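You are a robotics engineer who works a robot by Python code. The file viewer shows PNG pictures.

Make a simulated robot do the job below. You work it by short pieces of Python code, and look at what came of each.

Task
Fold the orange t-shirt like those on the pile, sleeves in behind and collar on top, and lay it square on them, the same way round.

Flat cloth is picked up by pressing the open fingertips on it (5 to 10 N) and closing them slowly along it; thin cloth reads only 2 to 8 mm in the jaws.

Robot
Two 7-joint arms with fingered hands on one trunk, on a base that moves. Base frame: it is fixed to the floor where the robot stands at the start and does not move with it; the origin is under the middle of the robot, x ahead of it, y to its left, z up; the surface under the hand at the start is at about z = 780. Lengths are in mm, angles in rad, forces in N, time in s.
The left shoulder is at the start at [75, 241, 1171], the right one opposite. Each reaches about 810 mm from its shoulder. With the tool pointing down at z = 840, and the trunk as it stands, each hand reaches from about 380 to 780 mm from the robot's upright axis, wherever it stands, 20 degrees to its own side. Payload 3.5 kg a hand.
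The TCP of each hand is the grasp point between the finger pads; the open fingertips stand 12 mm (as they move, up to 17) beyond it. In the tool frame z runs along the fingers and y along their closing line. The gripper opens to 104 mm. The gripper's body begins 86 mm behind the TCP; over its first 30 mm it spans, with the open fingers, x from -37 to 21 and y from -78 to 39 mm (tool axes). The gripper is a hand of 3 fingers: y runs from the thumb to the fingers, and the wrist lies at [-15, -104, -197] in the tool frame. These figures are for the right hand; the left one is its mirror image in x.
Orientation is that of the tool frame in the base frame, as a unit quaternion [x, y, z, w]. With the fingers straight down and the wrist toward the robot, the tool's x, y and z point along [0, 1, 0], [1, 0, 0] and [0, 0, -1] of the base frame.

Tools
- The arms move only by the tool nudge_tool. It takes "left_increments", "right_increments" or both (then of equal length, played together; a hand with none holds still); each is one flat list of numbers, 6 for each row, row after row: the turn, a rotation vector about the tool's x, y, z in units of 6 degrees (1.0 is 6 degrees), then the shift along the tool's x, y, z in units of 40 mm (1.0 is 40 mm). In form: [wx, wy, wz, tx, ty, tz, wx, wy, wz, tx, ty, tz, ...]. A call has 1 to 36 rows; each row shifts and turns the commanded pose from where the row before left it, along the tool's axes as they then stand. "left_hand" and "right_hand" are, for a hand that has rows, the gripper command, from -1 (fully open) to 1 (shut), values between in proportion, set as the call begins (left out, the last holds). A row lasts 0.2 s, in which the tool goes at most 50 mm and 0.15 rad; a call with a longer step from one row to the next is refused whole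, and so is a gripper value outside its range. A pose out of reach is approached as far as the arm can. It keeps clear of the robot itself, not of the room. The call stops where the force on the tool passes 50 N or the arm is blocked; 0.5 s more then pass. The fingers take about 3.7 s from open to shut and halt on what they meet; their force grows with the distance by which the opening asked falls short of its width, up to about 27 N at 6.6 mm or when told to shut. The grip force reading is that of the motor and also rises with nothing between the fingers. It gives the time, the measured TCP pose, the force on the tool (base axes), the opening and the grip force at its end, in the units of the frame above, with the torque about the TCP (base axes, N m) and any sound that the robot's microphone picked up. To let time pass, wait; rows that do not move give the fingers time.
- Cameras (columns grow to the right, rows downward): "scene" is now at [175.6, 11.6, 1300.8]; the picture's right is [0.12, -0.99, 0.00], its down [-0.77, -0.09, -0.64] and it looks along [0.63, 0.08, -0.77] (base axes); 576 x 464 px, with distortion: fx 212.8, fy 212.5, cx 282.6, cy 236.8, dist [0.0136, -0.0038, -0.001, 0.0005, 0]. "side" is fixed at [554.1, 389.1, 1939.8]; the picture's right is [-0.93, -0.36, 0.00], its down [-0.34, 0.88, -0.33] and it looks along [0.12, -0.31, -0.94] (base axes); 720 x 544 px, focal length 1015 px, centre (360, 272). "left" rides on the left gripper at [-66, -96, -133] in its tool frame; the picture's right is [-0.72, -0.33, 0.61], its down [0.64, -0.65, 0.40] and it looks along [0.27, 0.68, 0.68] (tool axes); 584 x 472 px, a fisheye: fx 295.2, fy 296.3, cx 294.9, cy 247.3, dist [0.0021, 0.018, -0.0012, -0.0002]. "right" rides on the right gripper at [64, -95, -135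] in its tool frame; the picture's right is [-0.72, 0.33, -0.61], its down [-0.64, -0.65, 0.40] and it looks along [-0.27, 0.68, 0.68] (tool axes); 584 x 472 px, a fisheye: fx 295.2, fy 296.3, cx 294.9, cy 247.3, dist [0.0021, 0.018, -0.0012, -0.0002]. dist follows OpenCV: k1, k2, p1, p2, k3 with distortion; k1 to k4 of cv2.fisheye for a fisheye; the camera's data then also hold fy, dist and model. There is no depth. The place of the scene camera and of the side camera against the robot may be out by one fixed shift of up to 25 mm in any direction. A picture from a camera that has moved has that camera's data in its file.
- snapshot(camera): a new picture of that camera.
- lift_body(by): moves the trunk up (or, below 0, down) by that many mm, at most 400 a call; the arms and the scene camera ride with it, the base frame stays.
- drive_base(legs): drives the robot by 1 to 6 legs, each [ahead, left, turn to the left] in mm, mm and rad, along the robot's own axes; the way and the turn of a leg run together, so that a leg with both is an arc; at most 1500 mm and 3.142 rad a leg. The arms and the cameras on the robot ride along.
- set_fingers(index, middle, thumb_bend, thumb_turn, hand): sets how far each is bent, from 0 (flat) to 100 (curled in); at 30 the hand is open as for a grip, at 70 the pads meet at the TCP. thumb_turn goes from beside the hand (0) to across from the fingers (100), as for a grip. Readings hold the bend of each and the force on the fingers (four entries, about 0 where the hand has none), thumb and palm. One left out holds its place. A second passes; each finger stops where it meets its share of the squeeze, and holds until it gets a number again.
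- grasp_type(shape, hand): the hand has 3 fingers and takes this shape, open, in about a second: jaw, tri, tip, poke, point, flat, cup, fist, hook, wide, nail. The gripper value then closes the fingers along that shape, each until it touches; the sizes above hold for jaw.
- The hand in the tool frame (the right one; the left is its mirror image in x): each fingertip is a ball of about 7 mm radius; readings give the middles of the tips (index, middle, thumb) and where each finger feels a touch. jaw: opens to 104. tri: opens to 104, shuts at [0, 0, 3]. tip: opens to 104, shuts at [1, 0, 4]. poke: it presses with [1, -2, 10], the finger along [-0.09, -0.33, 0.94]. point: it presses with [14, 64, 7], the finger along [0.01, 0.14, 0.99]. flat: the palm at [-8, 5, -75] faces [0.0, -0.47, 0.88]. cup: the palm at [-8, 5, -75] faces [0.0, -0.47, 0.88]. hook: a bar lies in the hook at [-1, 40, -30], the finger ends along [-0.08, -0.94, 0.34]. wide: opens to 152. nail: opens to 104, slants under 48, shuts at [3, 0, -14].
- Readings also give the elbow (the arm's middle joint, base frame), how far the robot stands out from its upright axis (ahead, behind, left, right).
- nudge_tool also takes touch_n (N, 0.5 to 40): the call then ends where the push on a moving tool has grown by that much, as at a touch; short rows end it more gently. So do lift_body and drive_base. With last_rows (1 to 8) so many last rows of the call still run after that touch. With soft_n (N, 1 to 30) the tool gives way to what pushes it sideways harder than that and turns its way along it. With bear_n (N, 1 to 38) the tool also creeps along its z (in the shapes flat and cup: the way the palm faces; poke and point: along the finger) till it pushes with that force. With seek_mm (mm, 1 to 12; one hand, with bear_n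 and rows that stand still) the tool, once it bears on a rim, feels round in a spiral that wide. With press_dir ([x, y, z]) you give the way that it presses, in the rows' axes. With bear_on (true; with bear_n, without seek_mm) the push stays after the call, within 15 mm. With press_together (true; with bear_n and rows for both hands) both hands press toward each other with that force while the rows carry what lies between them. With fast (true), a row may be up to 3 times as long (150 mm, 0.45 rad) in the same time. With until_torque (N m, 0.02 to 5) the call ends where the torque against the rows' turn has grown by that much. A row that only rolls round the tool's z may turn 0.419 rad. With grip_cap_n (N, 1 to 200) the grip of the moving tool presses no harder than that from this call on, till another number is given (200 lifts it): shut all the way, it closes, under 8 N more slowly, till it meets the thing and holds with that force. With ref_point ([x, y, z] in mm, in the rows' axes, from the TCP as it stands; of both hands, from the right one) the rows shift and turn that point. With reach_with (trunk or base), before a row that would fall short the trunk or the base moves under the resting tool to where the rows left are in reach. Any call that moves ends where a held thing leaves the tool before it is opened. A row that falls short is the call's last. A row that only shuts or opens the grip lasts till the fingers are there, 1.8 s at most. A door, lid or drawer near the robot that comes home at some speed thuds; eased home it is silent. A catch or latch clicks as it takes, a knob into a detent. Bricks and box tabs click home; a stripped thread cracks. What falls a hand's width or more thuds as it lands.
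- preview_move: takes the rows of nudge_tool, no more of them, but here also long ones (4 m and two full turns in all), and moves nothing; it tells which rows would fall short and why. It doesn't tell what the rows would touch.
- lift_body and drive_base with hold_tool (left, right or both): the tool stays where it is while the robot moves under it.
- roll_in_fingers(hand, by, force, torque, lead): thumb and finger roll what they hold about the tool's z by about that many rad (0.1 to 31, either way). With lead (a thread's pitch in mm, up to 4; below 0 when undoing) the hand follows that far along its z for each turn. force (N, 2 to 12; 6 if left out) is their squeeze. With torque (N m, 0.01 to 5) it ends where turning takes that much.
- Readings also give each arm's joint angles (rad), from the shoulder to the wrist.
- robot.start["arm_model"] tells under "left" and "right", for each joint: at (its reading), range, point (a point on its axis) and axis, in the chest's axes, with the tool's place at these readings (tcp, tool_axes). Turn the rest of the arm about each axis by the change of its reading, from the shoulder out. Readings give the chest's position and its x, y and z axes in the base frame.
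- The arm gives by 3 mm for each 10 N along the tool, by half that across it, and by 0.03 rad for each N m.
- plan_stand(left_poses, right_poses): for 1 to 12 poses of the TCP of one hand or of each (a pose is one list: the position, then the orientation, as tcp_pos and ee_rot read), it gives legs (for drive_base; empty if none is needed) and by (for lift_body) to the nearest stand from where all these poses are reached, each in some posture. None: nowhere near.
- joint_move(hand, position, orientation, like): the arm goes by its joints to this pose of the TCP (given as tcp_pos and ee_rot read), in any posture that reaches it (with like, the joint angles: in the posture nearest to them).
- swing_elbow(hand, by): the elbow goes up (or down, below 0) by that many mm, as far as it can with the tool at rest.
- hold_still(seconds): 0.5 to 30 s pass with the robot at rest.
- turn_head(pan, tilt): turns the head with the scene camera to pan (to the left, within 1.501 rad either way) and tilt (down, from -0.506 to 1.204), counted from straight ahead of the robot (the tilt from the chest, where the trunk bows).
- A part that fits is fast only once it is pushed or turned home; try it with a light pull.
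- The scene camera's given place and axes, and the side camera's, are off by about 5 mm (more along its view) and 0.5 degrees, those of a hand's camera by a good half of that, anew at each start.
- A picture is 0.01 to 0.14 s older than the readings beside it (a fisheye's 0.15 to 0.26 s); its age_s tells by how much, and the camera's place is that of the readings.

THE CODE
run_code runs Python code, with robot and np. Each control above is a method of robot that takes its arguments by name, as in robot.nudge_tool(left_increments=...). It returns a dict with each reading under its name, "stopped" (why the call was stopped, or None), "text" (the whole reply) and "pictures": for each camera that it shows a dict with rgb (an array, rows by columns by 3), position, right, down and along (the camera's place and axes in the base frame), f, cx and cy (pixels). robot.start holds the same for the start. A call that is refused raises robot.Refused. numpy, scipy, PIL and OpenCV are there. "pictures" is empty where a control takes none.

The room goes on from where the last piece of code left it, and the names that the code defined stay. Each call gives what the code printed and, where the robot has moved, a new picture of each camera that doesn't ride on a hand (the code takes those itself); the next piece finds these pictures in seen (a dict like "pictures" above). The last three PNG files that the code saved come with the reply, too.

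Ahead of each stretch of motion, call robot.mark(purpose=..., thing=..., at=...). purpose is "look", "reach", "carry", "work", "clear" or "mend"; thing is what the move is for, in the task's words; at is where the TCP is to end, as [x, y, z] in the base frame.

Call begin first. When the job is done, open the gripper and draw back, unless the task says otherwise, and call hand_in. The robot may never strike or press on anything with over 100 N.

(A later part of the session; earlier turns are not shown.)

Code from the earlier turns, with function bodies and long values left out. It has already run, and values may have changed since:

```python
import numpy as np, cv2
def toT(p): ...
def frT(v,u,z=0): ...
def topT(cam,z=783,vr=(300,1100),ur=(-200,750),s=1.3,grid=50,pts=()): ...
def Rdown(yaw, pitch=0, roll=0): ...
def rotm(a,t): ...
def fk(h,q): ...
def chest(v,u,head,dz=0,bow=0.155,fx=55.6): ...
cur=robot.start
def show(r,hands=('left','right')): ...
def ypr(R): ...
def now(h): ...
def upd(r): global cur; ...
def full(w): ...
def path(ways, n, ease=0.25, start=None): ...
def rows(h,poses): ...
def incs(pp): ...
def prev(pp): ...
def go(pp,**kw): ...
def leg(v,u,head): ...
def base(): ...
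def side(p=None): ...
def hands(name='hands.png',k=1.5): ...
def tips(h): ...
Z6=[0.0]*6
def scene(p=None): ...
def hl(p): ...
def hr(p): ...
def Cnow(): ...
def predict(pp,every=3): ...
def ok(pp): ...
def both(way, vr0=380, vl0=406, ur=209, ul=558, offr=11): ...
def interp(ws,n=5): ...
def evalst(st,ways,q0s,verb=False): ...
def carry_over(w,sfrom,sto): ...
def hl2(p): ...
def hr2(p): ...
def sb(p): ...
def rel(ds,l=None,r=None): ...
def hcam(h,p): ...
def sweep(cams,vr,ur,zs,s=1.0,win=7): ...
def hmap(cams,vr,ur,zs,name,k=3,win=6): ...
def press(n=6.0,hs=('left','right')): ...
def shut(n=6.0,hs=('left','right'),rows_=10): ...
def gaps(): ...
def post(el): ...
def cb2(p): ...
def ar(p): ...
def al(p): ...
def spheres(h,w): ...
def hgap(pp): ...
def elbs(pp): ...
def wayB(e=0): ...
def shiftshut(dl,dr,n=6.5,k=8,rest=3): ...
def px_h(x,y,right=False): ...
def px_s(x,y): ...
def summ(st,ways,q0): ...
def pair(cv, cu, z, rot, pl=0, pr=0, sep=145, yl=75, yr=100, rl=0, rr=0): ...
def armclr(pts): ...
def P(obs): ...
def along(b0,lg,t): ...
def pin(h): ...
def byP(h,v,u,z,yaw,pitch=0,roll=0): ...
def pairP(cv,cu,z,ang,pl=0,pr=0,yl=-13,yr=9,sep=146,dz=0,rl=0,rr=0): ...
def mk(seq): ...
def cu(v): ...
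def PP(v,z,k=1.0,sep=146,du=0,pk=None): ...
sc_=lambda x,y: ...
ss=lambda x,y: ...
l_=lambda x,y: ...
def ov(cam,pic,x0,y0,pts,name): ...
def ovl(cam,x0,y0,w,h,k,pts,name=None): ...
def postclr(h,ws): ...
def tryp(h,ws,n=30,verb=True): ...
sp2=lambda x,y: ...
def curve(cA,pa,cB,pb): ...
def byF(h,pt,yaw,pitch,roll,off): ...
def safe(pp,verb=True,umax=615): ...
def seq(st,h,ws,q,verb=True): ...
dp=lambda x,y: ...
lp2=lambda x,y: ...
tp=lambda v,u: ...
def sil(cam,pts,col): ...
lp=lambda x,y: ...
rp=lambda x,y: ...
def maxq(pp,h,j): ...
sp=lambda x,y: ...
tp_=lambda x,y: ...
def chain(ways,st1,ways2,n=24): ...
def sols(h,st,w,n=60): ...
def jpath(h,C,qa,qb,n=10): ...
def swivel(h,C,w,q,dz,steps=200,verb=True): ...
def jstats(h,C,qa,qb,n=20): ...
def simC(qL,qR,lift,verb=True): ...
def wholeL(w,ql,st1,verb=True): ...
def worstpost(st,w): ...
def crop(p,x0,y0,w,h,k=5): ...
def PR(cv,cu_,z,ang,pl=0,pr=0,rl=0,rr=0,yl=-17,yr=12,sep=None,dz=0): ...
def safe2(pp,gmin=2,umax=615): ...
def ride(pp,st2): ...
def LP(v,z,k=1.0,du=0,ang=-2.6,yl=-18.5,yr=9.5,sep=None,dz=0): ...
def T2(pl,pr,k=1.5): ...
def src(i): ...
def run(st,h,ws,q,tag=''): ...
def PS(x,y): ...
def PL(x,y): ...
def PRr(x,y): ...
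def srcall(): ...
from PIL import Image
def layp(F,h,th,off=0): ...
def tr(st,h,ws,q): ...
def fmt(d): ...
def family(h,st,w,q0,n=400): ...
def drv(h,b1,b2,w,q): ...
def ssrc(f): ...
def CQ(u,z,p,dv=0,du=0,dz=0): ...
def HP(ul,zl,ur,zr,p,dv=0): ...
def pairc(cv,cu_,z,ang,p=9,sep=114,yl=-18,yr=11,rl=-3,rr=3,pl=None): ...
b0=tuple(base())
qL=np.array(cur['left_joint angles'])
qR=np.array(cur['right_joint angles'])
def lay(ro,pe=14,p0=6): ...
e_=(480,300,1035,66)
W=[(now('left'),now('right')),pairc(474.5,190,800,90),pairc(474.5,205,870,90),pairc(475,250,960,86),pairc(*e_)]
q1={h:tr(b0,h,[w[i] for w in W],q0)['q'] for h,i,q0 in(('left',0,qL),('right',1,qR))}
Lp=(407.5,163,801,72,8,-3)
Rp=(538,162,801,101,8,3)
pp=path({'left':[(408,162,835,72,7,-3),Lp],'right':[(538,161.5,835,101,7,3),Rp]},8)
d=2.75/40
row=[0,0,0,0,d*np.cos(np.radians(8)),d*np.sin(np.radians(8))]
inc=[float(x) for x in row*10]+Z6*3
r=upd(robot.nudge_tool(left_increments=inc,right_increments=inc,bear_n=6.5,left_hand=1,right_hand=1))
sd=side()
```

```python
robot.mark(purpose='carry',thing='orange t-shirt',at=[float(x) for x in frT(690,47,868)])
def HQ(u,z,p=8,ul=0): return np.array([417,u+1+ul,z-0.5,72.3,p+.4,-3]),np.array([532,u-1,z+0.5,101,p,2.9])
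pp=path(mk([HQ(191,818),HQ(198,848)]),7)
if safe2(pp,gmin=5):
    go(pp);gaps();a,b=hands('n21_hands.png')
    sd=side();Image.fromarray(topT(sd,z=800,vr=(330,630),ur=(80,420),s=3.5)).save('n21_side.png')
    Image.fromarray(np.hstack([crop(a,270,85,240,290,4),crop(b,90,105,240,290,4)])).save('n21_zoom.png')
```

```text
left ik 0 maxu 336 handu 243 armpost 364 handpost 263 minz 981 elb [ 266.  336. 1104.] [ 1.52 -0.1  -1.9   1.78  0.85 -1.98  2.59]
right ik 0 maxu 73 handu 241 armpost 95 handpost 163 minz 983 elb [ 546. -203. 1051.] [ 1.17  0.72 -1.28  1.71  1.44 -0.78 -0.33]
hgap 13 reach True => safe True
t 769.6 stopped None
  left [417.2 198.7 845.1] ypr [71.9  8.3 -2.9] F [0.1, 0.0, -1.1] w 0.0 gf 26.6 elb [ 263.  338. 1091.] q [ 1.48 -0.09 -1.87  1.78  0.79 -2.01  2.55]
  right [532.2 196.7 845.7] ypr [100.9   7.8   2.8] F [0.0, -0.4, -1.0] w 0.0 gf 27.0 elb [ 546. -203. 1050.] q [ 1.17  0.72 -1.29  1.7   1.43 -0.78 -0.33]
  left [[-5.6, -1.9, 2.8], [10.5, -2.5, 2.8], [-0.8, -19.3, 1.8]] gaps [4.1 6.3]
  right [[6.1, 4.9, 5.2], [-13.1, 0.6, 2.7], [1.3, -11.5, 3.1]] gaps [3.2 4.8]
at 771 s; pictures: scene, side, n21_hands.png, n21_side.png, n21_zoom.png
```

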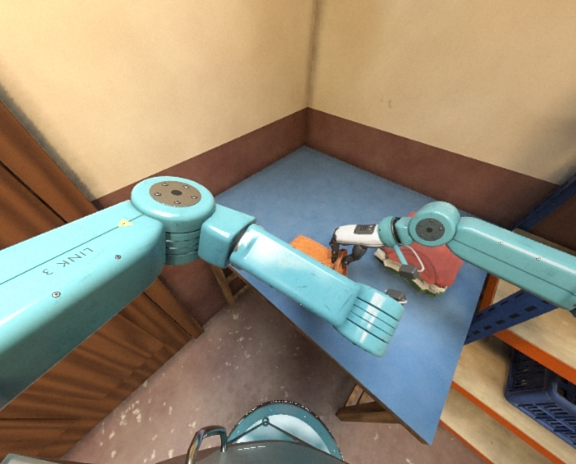

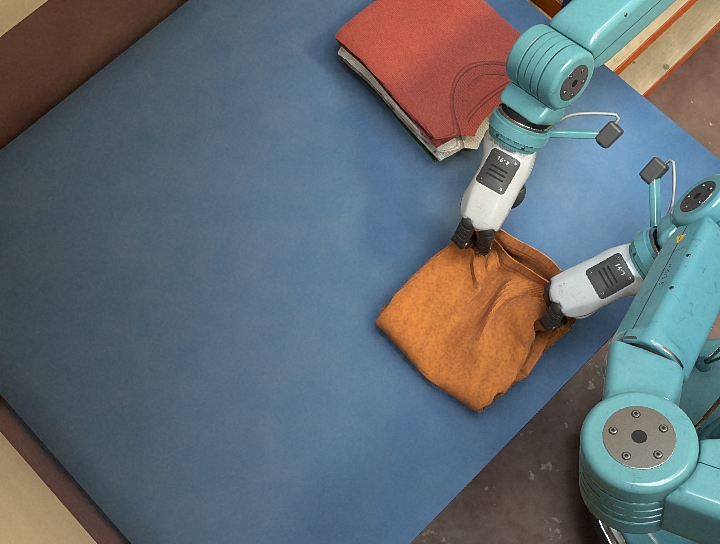

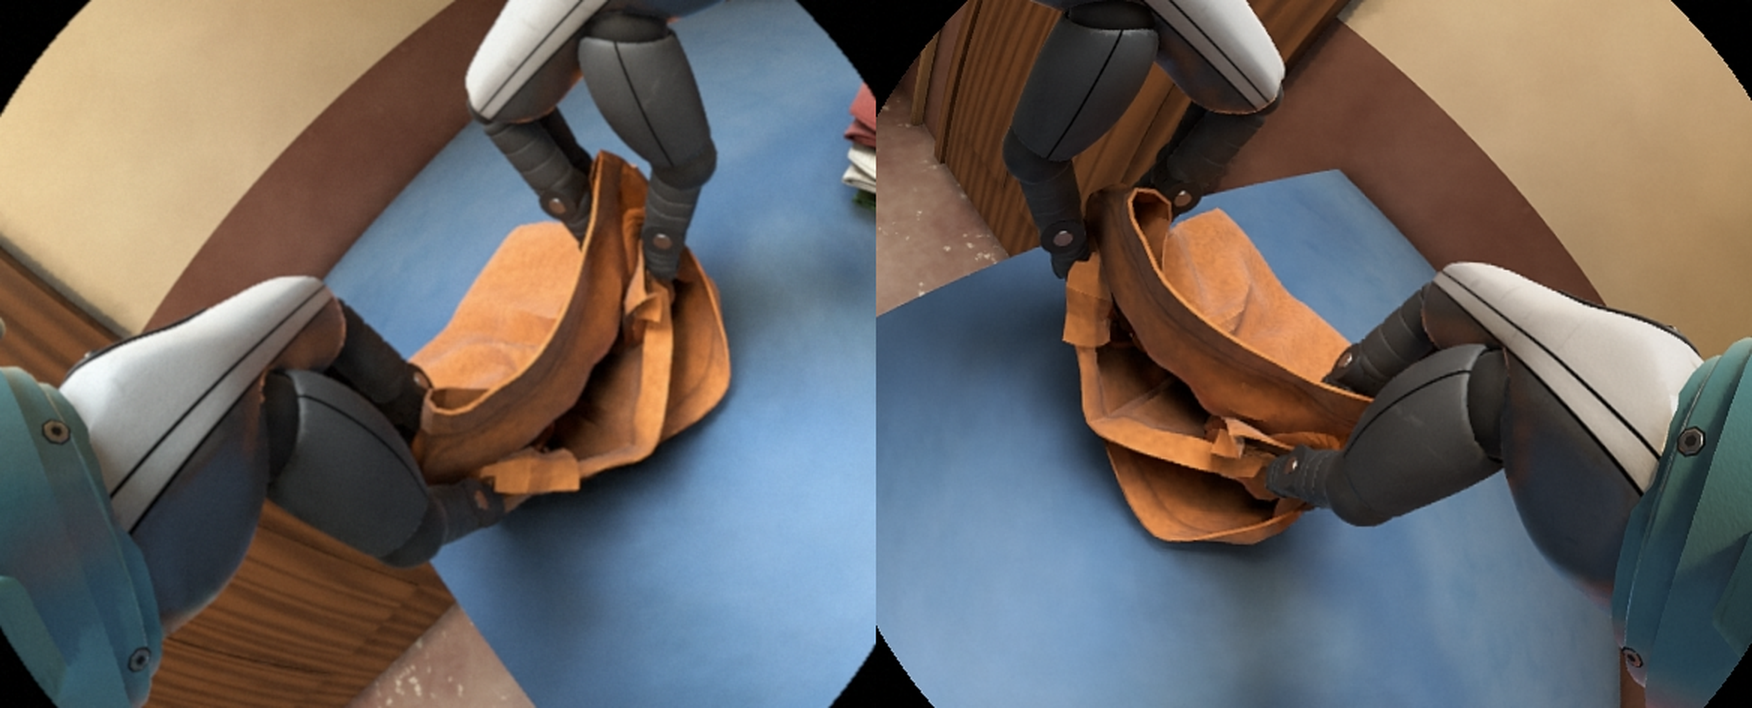

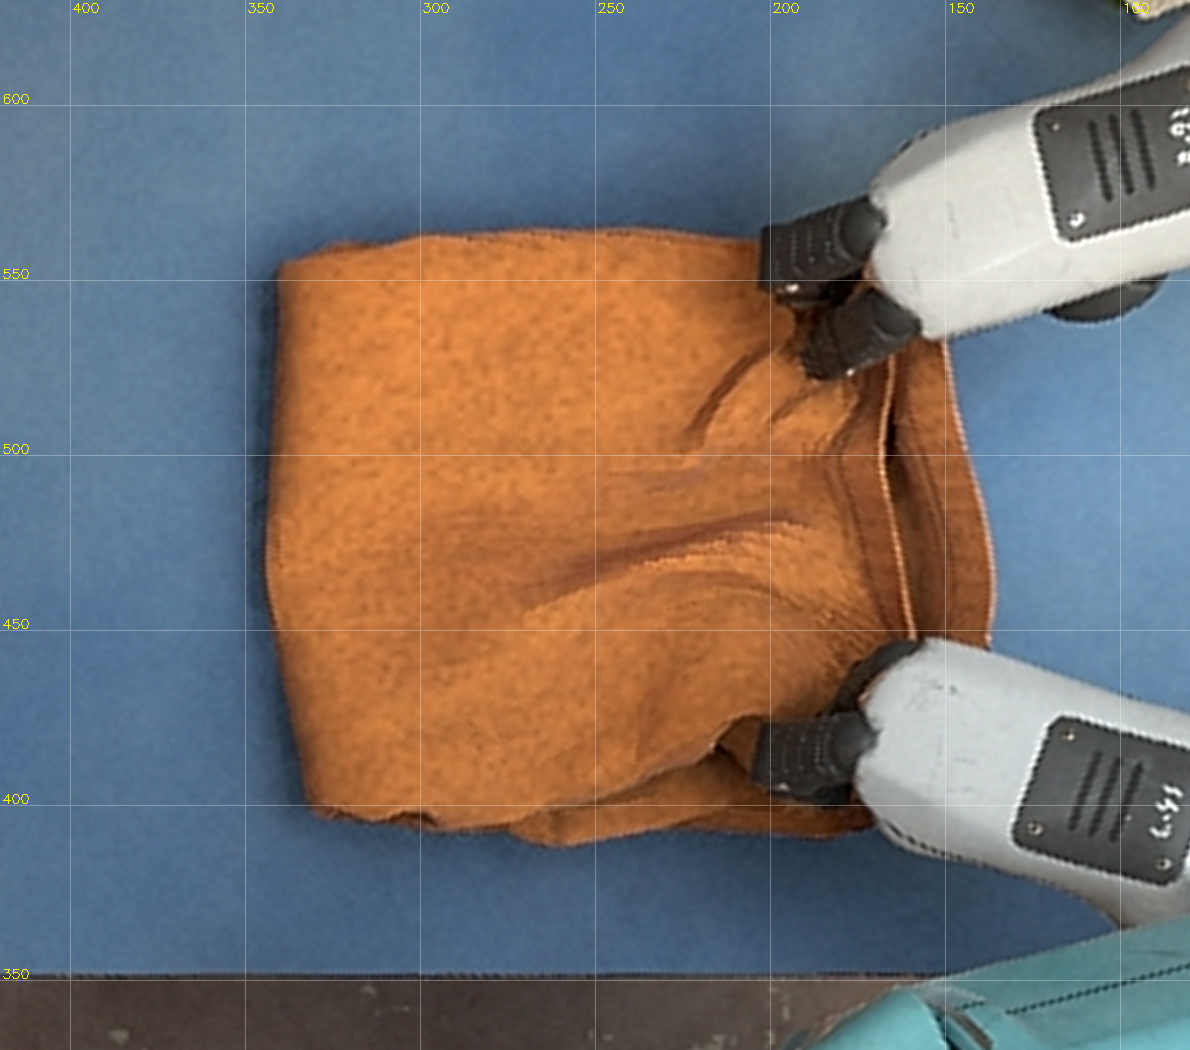

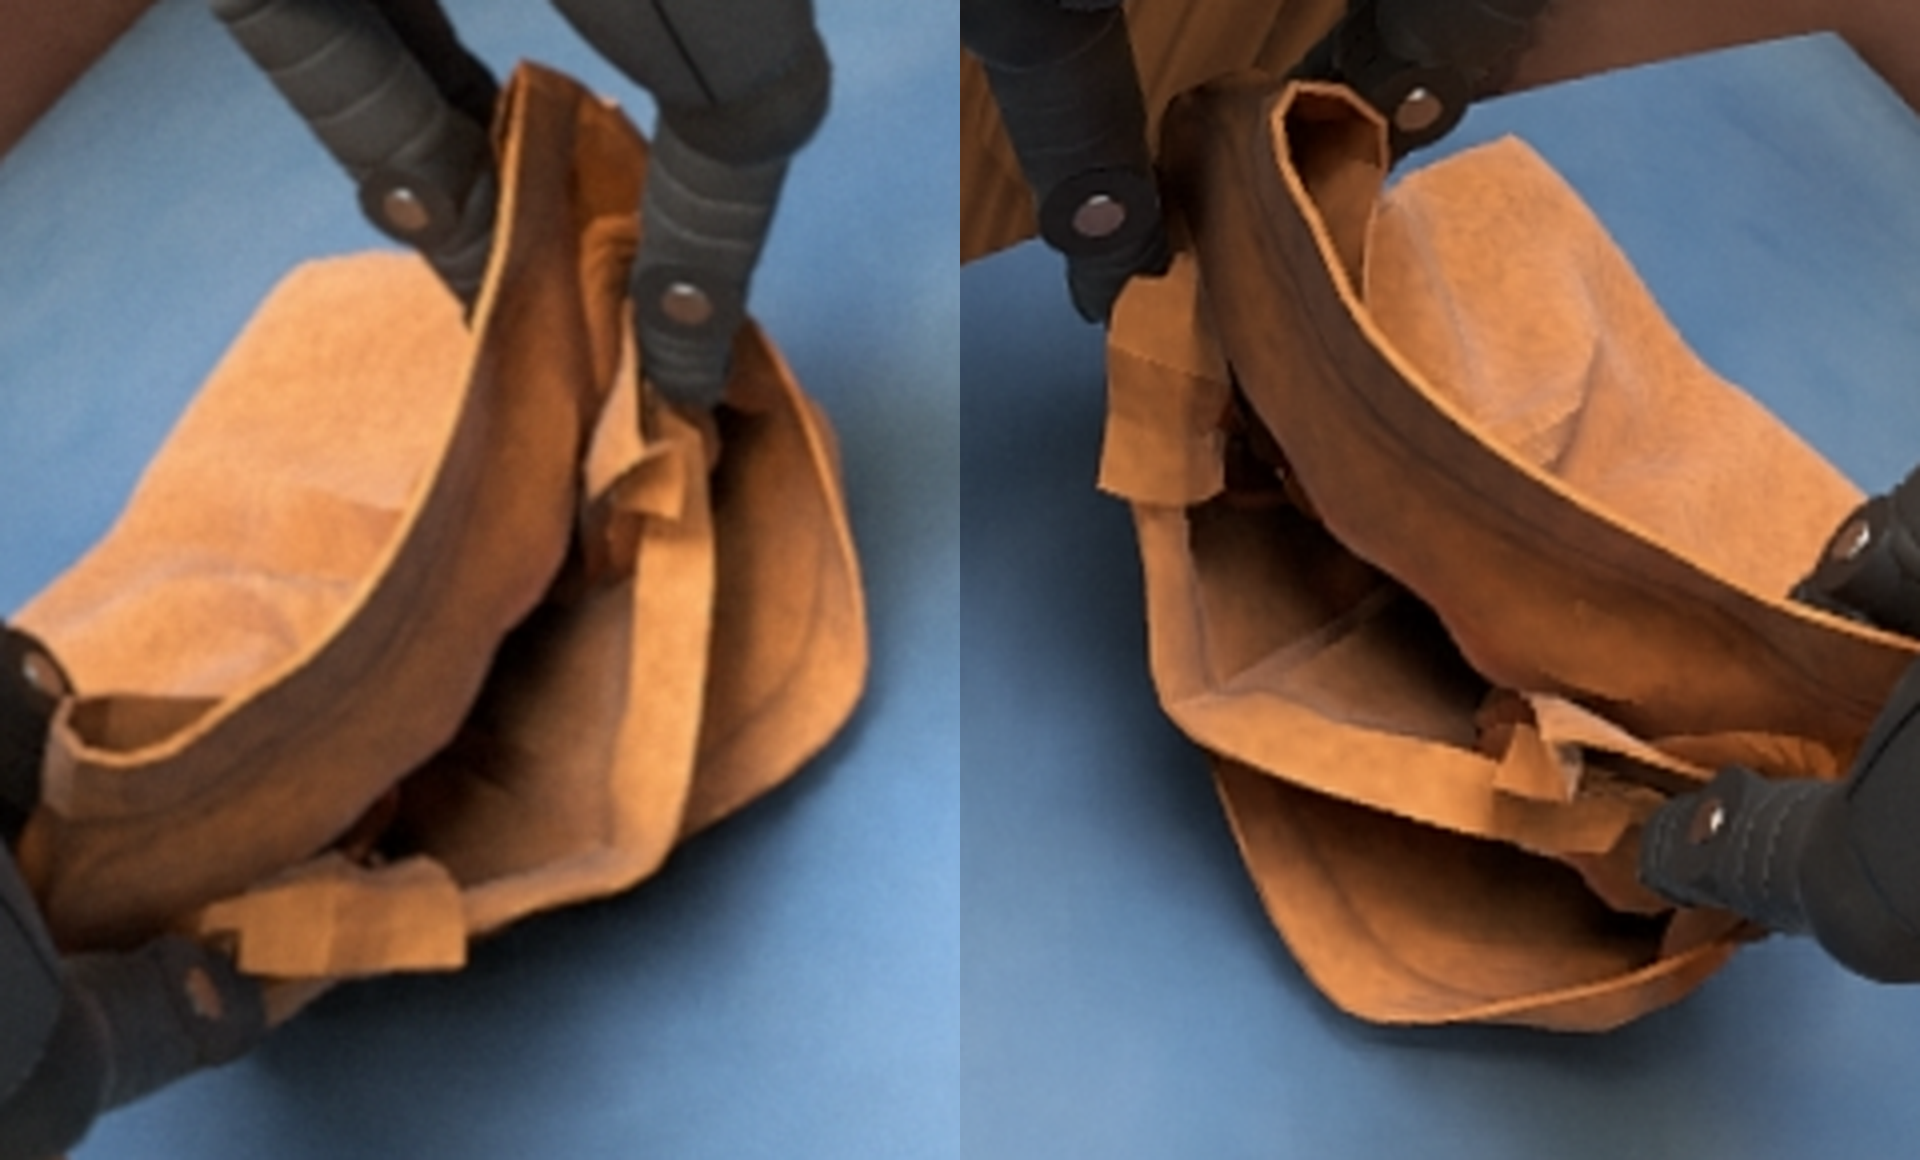

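```python
def pairc(cv,cu_,z,ang,p=8,ro=0,sep=115,yl=-18,yr=11,dl=2): 
    L,R=PR(cv,cu_,z,ang,p,p,-3+ro,3+ro,yl,yr,sep);a_=np.radians(ang);f=np.array([np.cos(a_),np.sin(a_)])
    L[:2]+=f*dl/2;R[:2]-=f*dl/2;return L,R
st2=(180,280,-15);e_=(480,300,1035,66)
W=[pairc(474.5,218,888,90),pairc(475,255,945,89),pairc(477,283,1000,80),pairc(*e_)]
pp=path(mk(W),18);prev(pp)
if safe2(pp,gmin=5):
    print(ride(pp,st2))
    go(pp);gaps();a,b=hands('n22_hands.png')
    sc=scene();Image.fromarray(crop(sc,200,130,200,200,5)).save('n22_sc.png')
    sd=side();Image.fromarray(crop(sd,330,160,290,290,4)).save('n22_side.png')
```

```text
left_increments max step 16.6 mm 3.7 deg
right_increments max step 16.3 mm 3.7 deg
every row is in reach
left ik 0 maxu 467 handu 367 armpost 370 handpost 270 minz 1028 elb [ 155.  467. 1240.] [ 1.98  0.48 -1.68  2.14  1.   -1.66  1.89]
right ik 0 maxu 143 handu 319 armpost 84 handpost 172 minz 1030 elb [ 567. -125. 1141.] [ 1.58  0.52 -1.24  1.77  1.16 -1.13  0.53]
hgap 14 reach True => safe True
(85, 556)
t 775.4 stopped None
  left [ 427.5  324.6 1034.8] ypr [48.2  7.9 -2.9] F [0.2, -0.5, -0.7] w 0.0 gf 27.1 elb [ 152.  459. 1273.] q [ 2.11  0.46 -1.82  2.14  1.07 -1.55  1.96]
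  right [ 532.9  275.4 1034.7] ypr [77.1  8.3  3. ] F [-0.6, 0.8, 0.0] w 0.0 gf 26.7 elb [ 567. -125. 1138.] q [ 1.56  0.52 -1.23  1.77  1.16 -1.13  0.52]
  left [[-6.5, -1.0, 2.8], [10.5, -2.5, 2.8], [-2.2, -17.2, 1.7]] gaps [2.8 5.5]
  right [[6.1, 4.9, 5.2], [-13.1, -0.6, 3.3], [-0.2, -11.0, 3.0]] gaps [3.2 2.6]
at 776 s; pictures: scene, side, n22_hands.png, n22_sc.png, n22_side.png
```

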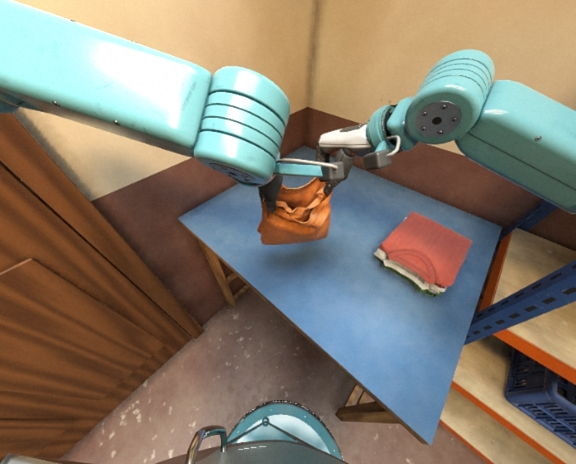

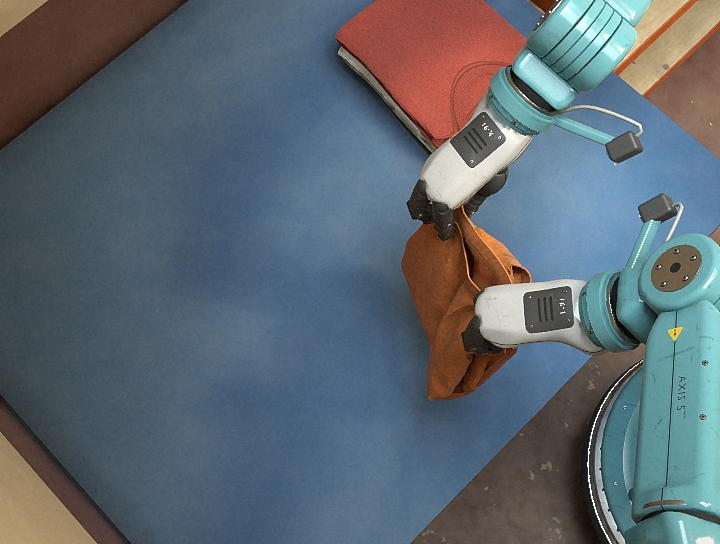

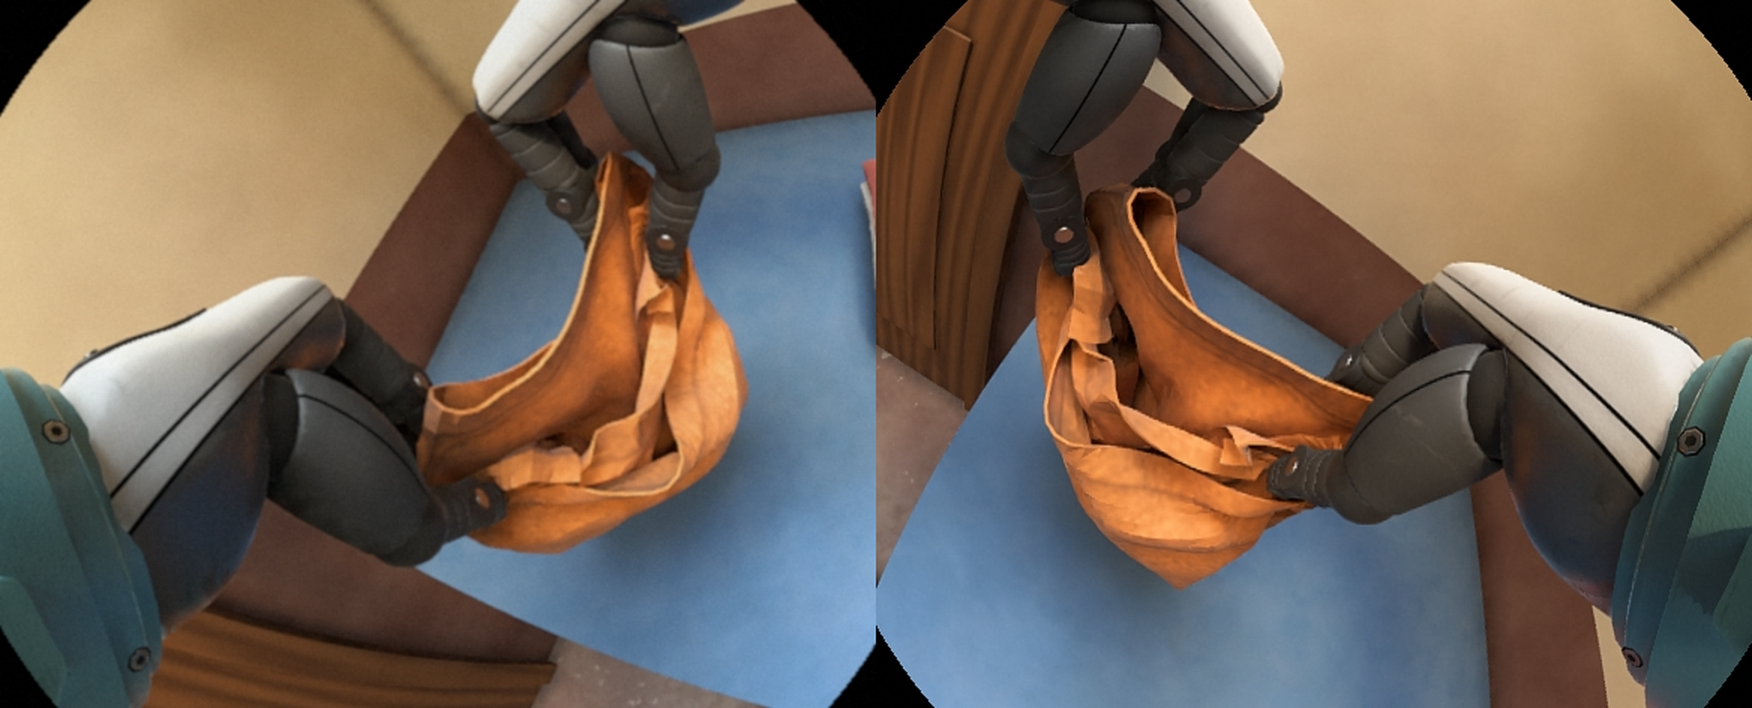

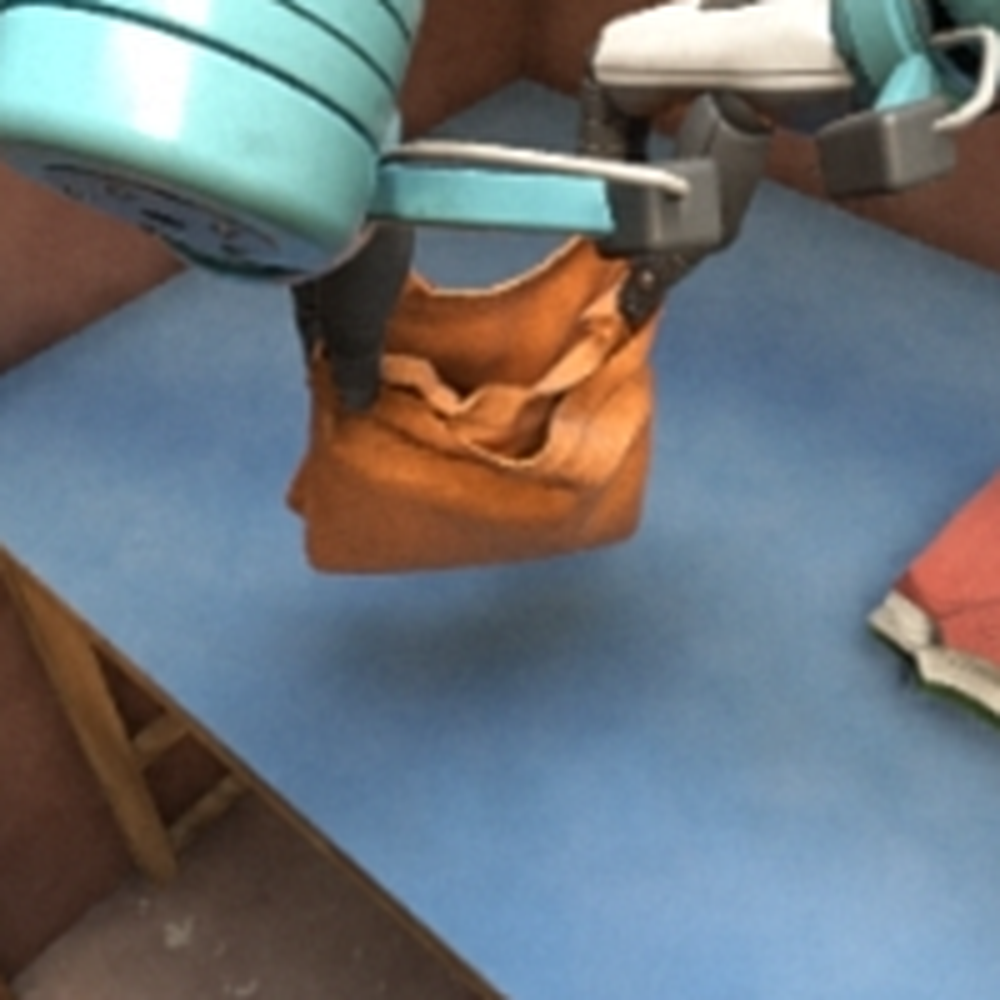

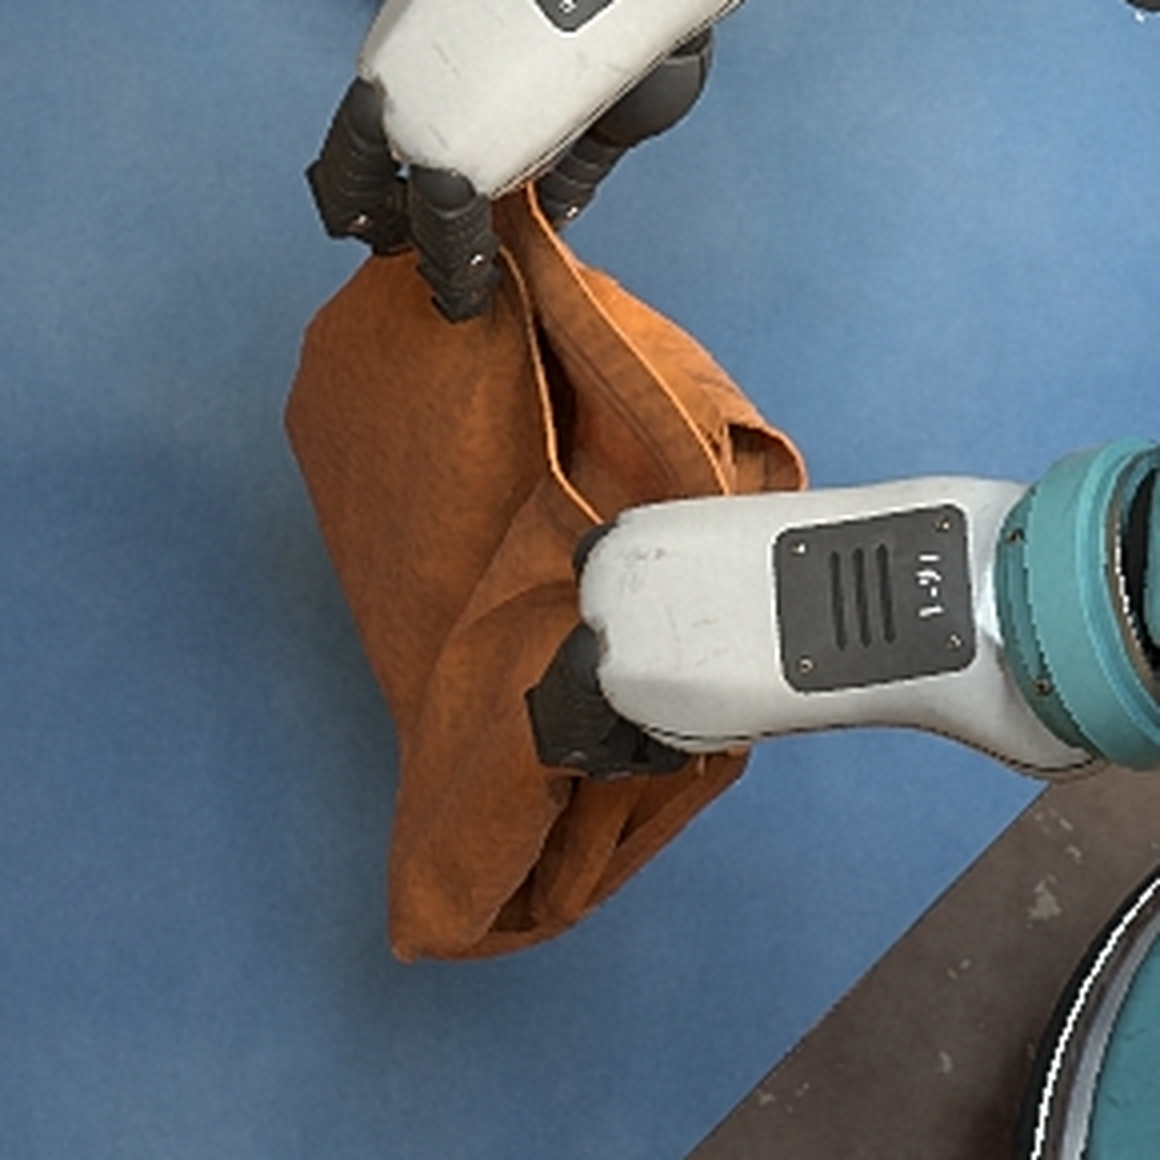

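```python
b0=tuple(base());lg=leg(*st2);print(lg,[np.round(along(b0,lg,t)).tolist() for t in(.2,.4,.6,.8,1)],ride(None,st2))
if max(along(b0,lg,t)[0] for t in np.linspace(.05,1,20))<=188:
    r=upd(robot.drive_base(legs=[lg]));show(r);print(base());gaps();a,b=hands('n23_hands.png')
    sc=scene();Image.fromarray(crop(sc,200,130,200,200,5)).save('n23_sc.png')
    sd=side();Image.fromarray(topT(sd,z=836,vr=(560,900),ur=(-80,320),s=3)).save('n23_side.png')
```

```text
[163.32172237401323, 286.9163145847427, -0.8699757041764999] [[72.0, 45.0, 25.0], [83.0, 110.0, 15.0], [105.0, 172.0, 5.0], [138.0, 229.0, -5.0], [180.0, 280.0, -15.0]] (85, 550)
t 778.8 stopped None
  left [ 672.3  230.6 1034.7] ypr [-1.8  7.8 -2.8] F [0.4, -0.2, -0.2] w 0.0 gf 27.2 elb [ 598.  528. 1273.] q [ 2.11  0.46 -1.82  2.14  1.07 -1.55  1.96]
  right [ 702.5  118.1 1035. ] ypr [27.1  8.3  3.1] F [-0.1, 0.6, 0.4] w 0.0 gf 26.8 elb [ 418. -165. 1138.] q [ 1.56  0.52 -1.23  1.77  1.16 -1.13  0.52]
[181.4 281.9 -15.1]
  left [[-6.5, -1.0, 2.8], [11.7, -3.4, 3.1], [-3.5, -17.9, 1.5]] gaps [3.2 7.1]
  right [[6.1, 4.9, 5.2], [-12.8, 0.2, 3.8], [-1.5, -11.1, 2.8]] gaps [3.9 2. ]
at 779 s; pictures: scene, side, n23_hands.png, n23_sc.png, n23_side.png
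```

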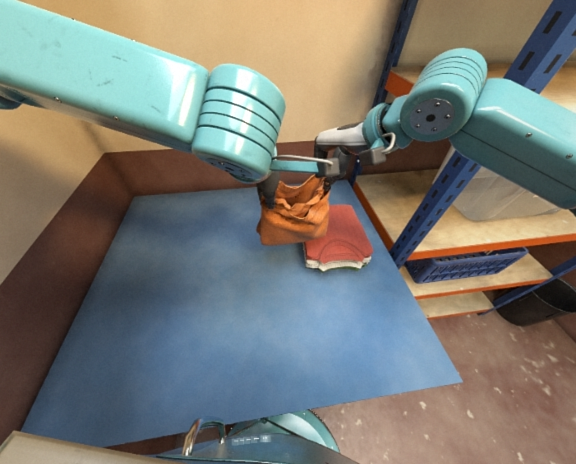

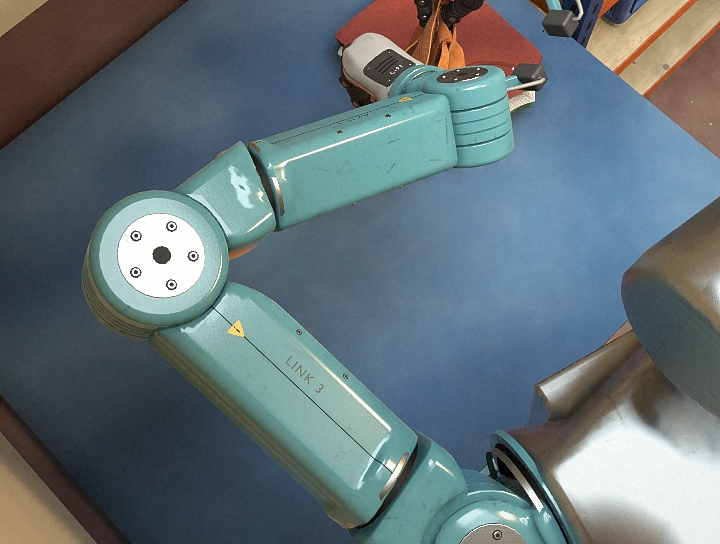

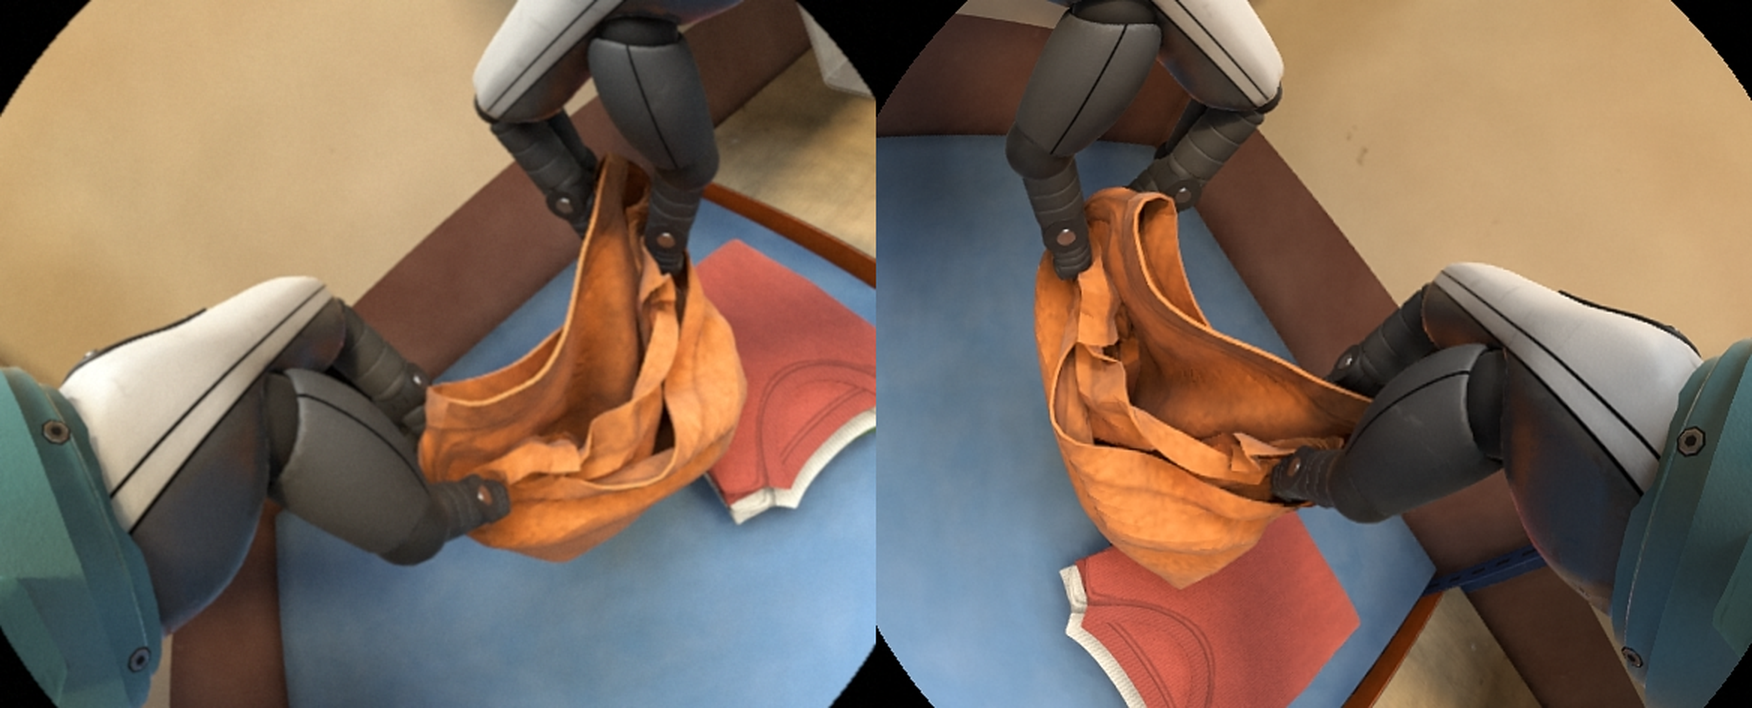

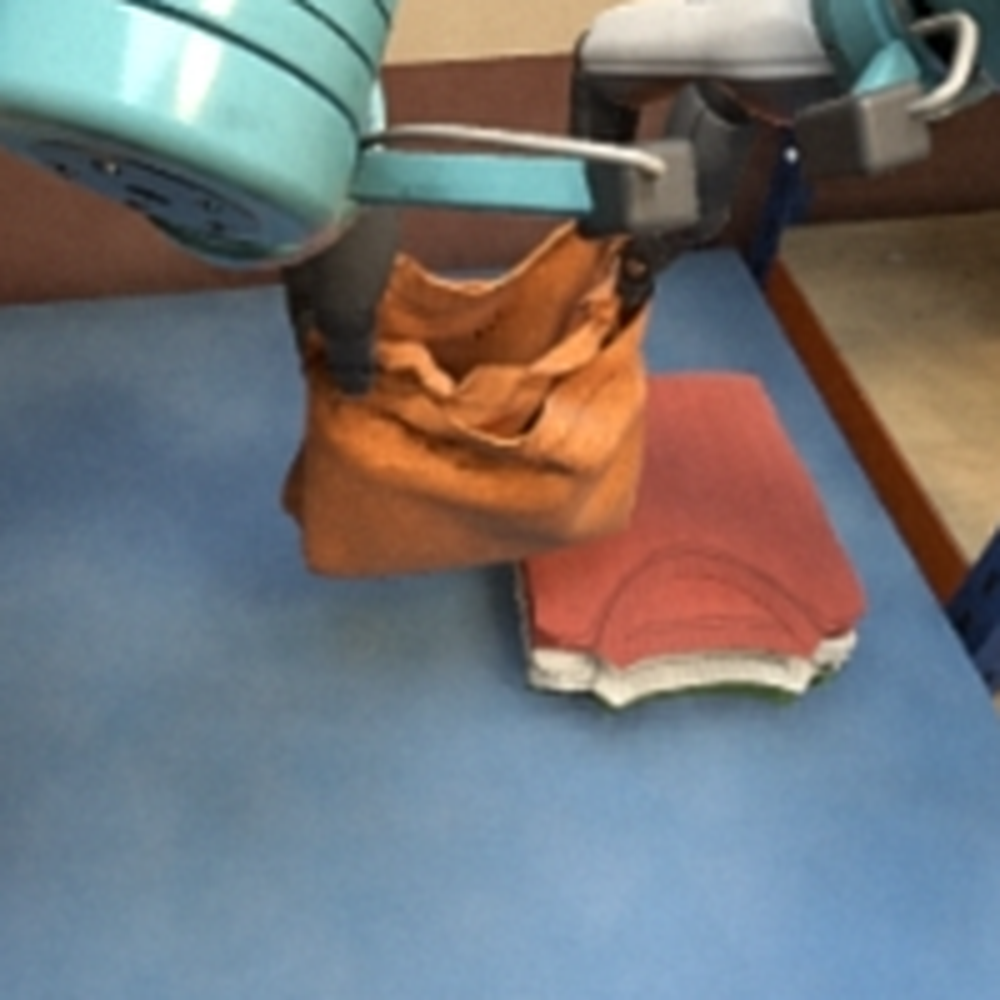

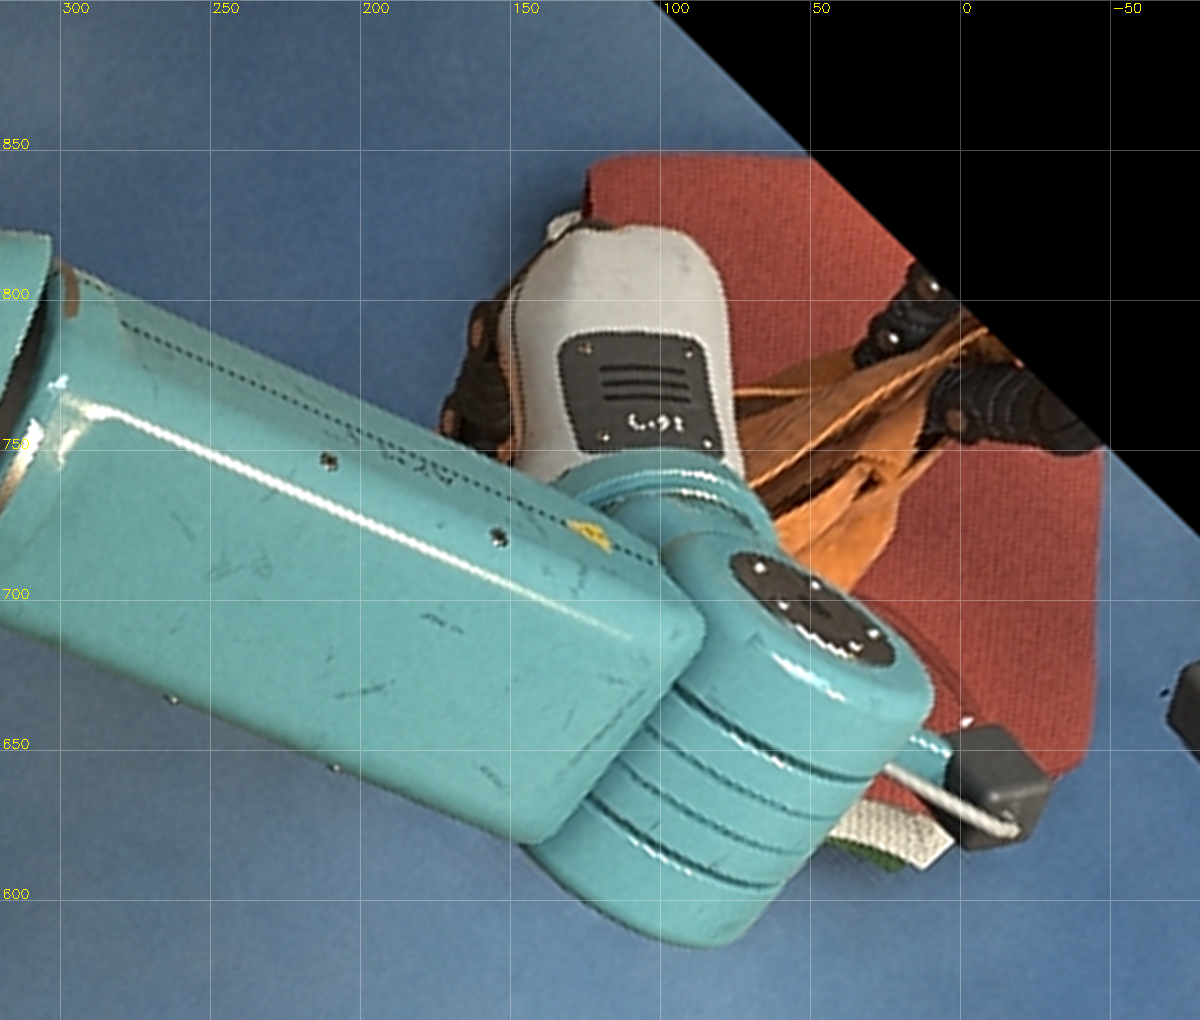

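```python
def LY(v,z,p=8,du=0,an=-2.6,ro=-8): return pairc(v,cu(v)+du,z,an,p,ro)
W1=[pairc(745,110,1038,6,8,-4),LY(830,1036,7,8,-1.5,-7),LY(868,1018,6),LY(864,998,6),LY(830,988,7),LY(790,972,8)]
W2=[LY(750,940,11),LY(718,902,14),LY(698,876,17)]
pp=path(mk(W1+W2),34);good=safe2(pp,gmin=5);predict(pp,6)
pp=path(mk(W1),24)
if good and safe2(pp,gmin=5):
    go(pp);gaps();a,b=hands('n24_hands.png')
    sc=scene();Image.fromarray(crop(sc,250,130,160,160,6)).save('n24_sc.png')
    sd=side();Image.fromarray(topT(sd,z=845,vr=(560,900),ur=(-80,320),s=3)).save('n24_side.png')
```

```text
left ik 0 maxu 527 handu 308 armpost 324 handpost 204 minz 1028 elb [ 613.  464. 1134.] [ 1.63  0.26 -1.95  1.77  0.34 -1.13  1.96]
right ik 0 maxu 34 handu 150 armpost 77 handpost 51 minz 1035 elb [ 328. -215. 1059.] [ 1.18  0.8  -1.35  1.91  0.38 -0.9   0.95]
hgap 15 reach True => safe True
l [ 709.  194. 1037.   -8.    8.   -5.] e0 elb [ 602.  520. 1263.] u range 189 524 q4,6,7 [ 1.97 -1.37  1.79]
l [ 790.  129. 1037.  -17.    8.   -9.] e0 elb [ 609.  479. 1240.] u range 202 482 q4,6,7 [ 1.5  -1.06  1.4 ]
l [ 870.   96. 1008.  -21.    6.  -11.] e0 elb [ 605.  413. 1196.] u range 254 414 q4,6,7 [ 0.87 -0.85  0.89]
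l [782. 100. 965. -21.   9. -11.] e0 elb [ 614.  462. 1198.] u range 201 469 q4,6,7 [ 1.46 -0.91  1.5 ]
l [718. 103. 897. -21.  14. -11.] e0 elb [ 615.  467. 1153.] u range 190 485 q4,6,7 [ 1.73 -1.07  1.87]
l [702. 104. 876. -21.  17. -11.] e0 elb [ 613.  464. 1134.] u range 190 488 q4,6,7 [ 1.77 -1.13  1.96]
r [7.270e+02 8.000e+01 1.037e+03 2.100e+01 8.000e+00 1.000e+00] e0 elb [ 415. -170. 1144.] u range -177 221 q4,6,7 [ 1.7  -1.15  0.54]
r [ 790.   14. 1037.   12.    8.   -3.] e0 elb [ 429. -154. 1155.] u range -160 166 q4,6,7 [ 1.39 -1.13  0.44]
r [ 863.  -19. 1008.    8.    6.   -5.] e0 elb [ 467.  -88. 1159.] u range -91 82 q4,6,7 [ 0.81 -0.99  0.17]
r [775. -14. 965.   8.   9.  -5.] e0 elb [ 404. -176. 1119.] u range -181 173 q4,6,7 [ 1.52 -1.03  0.59]
r [711. -12. 897.   8.  14.  -5.] e0 elb [ 346. -210. 1074.] u range -216 208 q4,6,7 [ 1.86 -0.94  0.87]
r [694. -11. 876.   8.  17.  -5.] e0 elb [ 328. -215. 1059.] u range -222 213 q4,6,7 [ 1.91 -0.9   0.95]
left ik 0 maxu 527 handu 308 armpost 324 handpost 204 minz 1146 elb [ 614.  458. 1200.] [ 1.84  0.24 -1.83  1.4   0.98 -0.89  1.42]
right ik 0 maxu 34 handu 150 armpost 77 handpost 51 minz 1125 elb [ 413. -168. 1125.] [ 1.52  0.53 -1.32  1.44  0.92 -1.04  0.54]
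hgap 15 reach True => safe True
t 784.6 stopped None
  left [794.1 100.  971.4] ypr [-20.4   7.7 -11. ] F [1.0, -0.3, 0.5] w 0.0 gf 27.1 elb [ 615.  459. 1195.] q [ 1.82  0.25 -1.8   1.4   0.98 -0.92  1.41]
  right [786.6 -15.5 972. ] ypr [ 8.4  7.6 -5.1] F [0.7, 0.8, -0.2] w 0.0 gf 27.3 elb [ 415. -167. 1123.] q [ 1.52  0.53 -1.3   1.44  0.92 -1.05  0.53]
  left [[-6.5, -1.0, 2.8], [10.7, -4.3, 2.3], [-4.0, -17.3, 1.3]] gaps [2.6 5.6]
  right [[6.5, 3.5, 3.8], [-12.8, 0.2, 3.8], [-1.7, -11.4, 3.3]] gaps [3.  2.1]
at 785 s; pictures: scene, side, n24_hands.png, n24_sc.png, n24_side.png
```

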